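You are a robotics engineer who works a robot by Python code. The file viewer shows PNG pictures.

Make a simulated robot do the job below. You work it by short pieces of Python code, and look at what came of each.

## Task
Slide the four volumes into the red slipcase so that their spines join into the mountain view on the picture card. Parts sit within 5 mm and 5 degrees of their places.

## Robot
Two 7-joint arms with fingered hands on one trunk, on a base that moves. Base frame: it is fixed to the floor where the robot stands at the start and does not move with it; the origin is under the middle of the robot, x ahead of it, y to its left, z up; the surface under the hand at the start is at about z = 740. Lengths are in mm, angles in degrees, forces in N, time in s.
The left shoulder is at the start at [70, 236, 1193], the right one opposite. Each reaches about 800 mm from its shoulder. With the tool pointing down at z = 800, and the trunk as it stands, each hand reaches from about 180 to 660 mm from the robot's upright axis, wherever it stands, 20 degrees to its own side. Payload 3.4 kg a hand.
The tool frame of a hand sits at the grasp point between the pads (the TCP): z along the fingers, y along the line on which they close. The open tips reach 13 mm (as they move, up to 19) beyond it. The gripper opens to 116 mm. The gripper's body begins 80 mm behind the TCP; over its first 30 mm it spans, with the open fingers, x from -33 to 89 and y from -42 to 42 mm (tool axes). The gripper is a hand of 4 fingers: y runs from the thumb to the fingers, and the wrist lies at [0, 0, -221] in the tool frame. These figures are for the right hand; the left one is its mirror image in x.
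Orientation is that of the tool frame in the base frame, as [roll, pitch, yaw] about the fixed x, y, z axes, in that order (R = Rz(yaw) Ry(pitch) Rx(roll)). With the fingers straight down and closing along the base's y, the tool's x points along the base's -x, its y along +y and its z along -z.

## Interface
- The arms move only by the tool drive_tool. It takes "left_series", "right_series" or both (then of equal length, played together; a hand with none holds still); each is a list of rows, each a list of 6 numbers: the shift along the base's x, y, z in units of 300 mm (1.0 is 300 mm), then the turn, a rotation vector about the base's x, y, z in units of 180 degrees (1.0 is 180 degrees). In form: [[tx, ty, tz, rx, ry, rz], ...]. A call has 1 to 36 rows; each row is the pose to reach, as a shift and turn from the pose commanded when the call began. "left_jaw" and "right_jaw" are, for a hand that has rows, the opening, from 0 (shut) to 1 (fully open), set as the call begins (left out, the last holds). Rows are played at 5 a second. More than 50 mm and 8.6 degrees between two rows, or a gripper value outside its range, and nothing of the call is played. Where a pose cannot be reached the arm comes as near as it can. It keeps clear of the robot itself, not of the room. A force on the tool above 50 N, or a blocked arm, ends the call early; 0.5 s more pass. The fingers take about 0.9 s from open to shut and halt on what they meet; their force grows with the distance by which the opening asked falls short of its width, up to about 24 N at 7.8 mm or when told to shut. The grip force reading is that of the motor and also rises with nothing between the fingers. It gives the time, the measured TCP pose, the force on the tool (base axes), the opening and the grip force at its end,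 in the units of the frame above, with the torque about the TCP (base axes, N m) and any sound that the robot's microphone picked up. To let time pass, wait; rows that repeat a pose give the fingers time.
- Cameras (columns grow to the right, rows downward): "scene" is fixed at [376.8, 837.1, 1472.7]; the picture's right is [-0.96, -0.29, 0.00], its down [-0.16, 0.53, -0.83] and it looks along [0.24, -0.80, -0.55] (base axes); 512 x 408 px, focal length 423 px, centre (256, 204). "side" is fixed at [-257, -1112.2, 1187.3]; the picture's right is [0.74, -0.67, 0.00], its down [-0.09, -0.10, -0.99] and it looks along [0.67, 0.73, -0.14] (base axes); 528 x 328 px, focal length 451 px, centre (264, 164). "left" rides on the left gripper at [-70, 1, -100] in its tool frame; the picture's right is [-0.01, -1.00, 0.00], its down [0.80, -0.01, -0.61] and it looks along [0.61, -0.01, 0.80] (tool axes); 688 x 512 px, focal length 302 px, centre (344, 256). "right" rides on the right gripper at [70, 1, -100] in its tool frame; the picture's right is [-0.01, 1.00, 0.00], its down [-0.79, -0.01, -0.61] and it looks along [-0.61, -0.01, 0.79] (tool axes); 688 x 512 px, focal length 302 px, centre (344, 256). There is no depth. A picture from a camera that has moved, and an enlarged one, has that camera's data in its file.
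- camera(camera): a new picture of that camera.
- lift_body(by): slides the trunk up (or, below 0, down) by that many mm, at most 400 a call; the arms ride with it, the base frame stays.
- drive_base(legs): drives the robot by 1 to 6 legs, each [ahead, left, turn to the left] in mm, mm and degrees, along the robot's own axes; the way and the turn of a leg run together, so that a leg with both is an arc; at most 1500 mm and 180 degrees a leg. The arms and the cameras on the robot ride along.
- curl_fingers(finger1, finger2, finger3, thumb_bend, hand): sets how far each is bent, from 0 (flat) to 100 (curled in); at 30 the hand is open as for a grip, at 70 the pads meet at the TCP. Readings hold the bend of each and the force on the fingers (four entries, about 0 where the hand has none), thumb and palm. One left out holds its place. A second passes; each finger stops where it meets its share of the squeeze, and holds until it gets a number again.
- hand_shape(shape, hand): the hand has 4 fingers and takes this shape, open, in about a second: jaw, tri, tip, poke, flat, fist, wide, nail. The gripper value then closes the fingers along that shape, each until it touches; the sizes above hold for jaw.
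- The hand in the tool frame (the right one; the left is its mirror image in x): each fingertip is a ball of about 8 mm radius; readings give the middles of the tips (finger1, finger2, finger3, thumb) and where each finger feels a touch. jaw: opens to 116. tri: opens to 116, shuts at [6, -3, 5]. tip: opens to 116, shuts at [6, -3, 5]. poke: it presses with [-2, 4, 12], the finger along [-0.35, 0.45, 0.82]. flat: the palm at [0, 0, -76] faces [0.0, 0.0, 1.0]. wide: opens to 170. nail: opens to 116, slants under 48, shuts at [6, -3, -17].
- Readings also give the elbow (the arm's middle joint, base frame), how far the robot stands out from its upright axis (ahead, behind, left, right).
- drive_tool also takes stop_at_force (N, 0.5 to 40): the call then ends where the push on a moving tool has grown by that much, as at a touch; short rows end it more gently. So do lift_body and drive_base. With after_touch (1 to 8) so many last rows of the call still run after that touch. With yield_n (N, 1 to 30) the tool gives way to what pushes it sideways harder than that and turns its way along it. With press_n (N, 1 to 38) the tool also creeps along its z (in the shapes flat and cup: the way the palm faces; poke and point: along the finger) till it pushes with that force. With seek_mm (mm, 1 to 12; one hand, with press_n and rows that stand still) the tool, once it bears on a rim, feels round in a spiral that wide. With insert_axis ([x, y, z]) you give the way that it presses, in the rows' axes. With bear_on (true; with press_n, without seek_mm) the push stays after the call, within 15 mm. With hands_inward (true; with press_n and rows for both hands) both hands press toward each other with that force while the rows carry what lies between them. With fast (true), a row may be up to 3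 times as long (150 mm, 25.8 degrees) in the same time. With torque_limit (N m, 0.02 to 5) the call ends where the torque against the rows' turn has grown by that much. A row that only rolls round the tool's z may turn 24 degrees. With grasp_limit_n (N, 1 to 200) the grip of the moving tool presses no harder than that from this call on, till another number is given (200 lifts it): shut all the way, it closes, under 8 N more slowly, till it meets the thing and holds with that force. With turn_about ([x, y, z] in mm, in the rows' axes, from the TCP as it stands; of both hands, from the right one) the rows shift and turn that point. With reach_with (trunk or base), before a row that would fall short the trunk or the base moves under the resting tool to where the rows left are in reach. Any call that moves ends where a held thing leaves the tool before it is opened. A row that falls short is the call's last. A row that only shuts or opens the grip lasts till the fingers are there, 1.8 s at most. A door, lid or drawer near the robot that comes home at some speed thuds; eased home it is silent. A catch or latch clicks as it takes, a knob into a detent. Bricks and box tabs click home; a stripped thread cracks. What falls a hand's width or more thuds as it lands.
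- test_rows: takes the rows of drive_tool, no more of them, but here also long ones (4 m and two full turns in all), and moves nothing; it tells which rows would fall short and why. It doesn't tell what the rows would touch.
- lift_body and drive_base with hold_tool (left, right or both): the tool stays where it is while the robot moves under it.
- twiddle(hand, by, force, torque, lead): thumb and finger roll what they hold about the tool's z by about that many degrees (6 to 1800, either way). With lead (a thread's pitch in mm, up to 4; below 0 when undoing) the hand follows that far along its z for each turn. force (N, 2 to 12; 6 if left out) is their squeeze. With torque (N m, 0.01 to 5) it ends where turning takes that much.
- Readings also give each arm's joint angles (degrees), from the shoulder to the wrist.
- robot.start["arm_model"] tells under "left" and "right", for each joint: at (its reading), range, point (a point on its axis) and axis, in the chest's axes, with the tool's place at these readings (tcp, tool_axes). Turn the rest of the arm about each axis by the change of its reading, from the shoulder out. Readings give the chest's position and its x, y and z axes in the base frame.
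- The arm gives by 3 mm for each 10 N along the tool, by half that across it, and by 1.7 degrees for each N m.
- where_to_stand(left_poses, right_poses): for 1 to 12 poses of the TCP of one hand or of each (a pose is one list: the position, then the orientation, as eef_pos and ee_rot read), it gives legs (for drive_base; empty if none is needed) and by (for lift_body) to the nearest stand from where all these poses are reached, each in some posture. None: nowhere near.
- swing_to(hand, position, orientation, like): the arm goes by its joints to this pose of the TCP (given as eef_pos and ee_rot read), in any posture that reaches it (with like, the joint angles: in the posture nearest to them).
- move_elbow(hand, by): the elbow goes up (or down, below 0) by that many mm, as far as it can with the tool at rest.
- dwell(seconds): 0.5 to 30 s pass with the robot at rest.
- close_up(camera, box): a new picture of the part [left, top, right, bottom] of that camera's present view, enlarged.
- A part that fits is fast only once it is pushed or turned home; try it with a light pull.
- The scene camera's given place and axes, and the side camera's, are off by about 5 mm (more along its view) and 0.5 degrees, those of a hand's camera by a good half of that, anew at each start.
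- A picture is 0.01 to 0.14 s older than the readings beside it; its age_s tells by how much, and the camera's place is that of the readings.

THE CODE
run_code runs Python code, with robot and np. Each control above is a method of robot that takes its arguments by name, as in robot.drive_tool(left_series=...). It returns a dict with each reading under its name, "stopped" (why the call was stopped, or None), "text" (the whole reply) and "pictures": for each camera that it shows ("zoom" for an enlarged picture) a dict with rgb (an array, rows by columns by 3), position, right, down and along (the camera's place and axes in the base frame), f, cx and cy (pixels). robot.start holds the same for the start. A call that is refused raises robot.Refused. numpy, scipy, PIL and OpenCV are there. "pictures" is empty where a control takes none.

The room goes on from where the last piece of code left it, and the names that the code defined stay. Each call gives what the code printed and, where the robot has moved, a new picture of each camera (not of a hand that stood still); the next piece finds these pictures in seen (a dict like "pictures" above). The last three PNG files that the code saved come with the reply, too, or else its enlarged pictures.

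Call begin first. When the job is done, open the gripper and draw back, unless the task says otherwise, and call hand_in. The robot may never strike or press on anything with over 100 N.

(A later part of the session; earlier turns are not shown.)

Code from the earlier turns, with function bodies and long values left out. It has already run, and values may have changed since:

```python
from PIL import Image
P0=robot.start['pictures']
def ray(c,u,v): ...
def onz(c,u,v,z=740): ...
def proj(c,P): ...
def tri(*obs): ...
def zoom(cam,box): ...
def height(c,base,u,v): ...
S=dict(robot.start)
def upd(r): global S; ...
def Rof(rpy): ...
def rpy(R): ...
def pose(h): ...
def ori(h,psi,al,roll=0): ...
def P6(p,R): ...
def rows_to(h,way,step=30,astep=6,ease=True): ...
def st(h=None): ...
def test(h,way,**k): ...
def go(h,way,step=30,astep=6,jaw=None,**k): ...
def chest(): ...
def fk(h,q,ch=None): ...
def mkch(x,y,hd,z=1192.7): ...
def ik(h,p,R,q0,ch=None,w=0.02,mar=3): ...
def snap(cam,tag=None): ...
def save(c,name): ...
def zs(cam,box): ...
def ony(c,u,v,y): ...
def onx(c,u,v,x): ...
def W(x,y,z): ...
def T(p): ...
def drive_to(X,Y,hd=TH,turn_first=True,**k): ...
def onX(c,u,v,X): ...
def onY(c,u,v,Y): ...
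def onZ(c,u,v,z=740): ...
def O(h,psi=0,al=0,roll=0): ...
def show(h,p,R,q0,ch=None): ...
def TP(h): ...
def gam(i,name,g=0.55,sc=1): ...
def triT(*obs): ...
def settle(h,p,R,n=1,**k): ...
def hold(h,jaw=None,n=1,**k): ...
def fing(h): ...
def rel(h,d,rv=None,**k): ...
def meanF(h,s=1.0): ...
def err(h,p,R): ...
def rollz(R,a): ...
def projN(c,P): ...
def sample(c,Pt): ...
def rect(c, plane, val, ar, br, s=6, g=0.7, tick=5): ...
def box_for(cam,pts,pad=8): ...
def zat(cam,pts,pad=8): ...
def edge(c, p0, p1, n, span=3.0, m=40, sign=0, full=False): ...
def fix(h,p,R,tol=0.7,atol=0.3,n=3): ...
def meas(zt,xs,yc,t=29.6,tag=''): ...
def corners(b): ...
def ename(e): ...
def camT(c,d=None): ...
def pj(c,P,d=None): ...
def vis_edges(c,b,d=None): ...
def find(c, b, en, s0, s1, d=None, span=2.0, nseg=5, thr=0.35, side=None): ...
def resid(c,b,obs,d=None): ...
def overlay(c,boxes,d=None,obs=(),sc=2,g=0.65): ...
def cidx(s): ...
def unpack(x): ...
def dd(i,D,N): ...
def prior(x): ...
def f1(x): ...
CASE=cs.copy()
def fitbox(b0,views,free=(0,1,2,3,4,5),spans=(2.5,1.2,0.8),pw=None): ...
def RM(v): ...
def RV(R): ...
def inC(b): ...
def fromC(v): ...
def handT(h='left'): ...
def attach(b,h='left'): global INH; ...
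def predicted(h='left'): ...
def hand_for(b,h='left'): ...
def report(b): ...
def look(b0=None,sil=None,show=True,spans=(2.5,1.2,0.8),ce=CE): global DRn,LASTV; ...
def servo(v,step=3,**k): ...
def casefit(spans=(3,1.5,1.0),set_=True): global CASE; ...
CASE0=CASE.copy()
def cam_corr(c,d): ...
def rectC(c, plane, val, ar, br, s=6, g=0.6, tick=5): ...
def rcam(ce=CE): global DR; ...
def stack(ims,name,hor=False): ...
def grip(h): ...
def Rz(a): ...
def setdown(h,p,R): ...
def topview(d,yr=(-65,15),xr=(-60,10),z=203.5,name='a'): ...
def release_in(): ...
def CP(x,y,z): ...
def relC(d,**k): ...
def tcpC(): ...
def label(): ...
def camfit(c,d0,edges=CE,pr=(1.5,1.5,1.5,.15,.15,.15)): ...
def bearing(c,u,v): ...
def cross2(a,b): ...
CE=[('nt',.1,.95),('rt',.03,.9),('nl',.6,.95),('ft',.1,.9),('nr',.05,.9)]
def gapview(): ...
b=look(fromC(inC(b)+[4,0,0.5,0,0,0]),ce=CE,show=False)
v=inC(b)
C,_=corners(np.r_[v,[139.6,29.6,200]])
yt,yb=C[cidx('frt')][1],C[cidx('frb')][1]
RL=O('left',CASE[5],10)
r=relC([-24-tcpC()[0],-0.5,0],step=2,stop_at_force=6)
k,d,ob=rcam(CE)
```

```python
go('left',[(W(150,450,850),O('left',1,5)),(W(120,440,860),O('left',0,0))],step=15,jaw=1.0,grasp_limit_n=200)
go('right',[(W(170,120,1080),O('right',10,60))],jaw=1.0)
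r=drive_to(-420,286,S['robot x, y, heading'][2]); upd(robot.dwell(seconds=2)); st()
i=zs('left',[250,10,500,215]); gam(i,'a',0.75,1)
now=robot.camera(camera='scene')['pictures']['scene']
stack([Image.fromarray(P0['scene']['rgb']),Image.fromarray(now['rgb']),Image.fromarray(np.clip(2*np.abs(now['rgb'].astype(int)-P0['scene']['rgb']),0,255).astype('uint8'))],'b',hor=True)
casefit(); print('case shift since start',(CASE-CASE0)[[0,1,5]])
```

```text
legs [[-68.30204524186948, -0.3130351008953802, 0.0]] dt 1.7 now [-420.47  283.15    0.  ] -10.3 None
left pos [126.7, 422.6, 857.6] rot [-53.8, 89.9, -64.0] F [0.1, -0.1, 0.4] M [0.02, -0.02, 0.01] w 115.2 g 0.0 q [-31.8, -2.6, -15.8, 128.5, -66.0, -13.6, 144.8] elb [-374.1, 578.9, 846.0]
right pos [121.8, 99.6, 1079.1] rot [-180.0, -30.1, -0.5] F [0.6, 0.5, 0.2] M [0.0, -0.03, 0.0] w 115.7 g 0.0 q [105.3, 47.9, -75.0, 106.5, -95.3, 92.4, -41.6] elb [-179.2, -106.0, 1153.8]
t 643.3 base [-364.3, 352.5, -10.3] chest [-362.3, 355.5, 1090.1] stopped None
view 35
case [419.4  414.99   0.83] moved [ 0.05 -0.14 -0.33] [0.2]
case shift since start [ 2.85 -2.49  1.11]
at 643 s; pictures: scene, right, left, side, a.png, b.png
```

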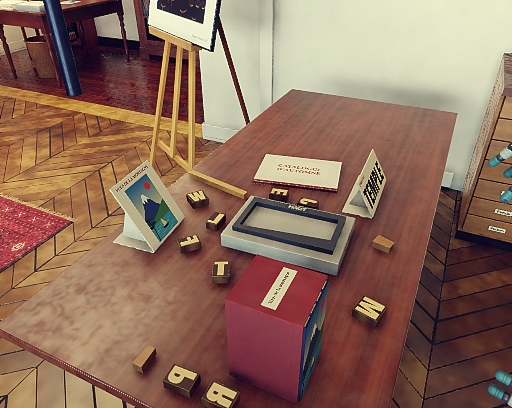

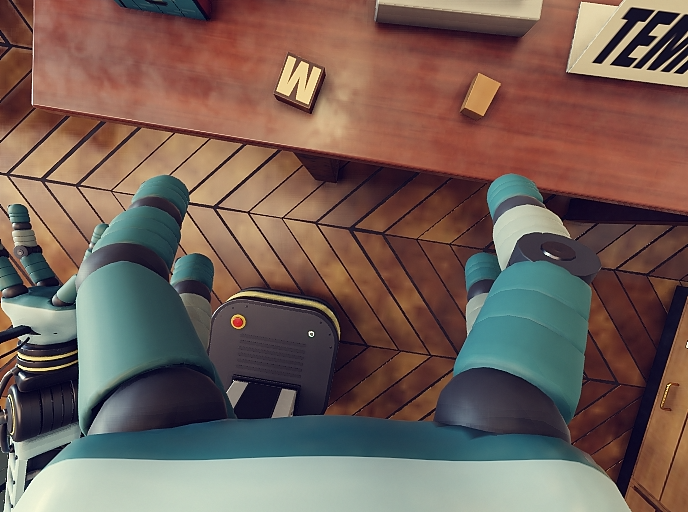

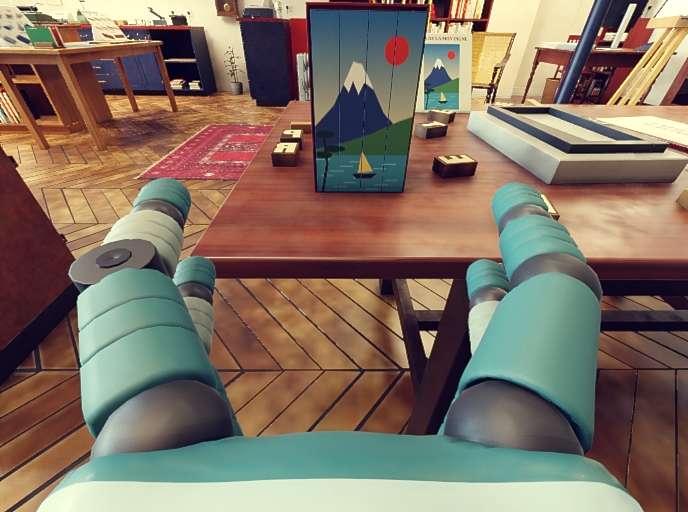

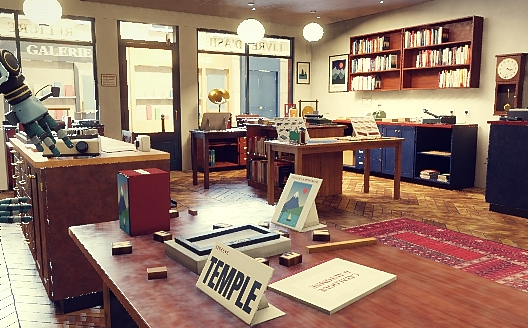

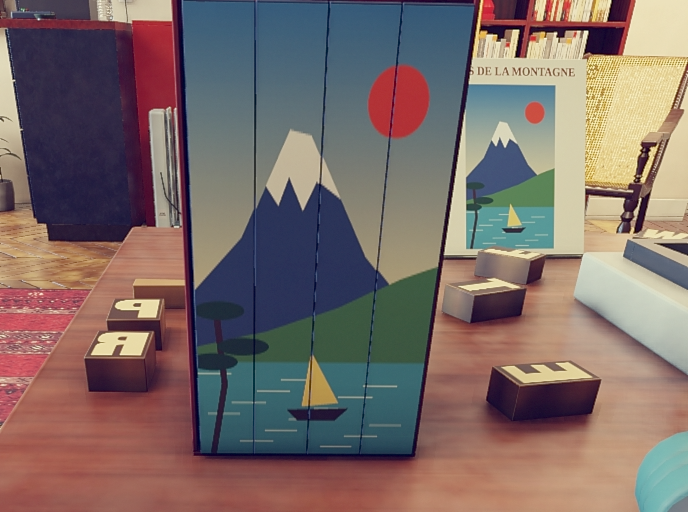

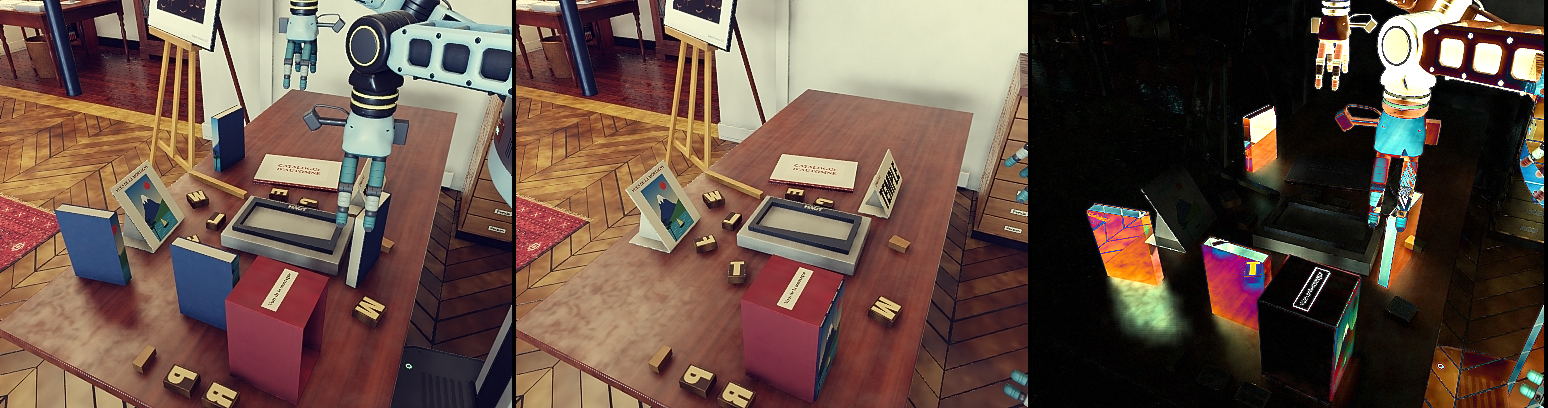

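Request:
hand_in()

```text
Handed in.
```

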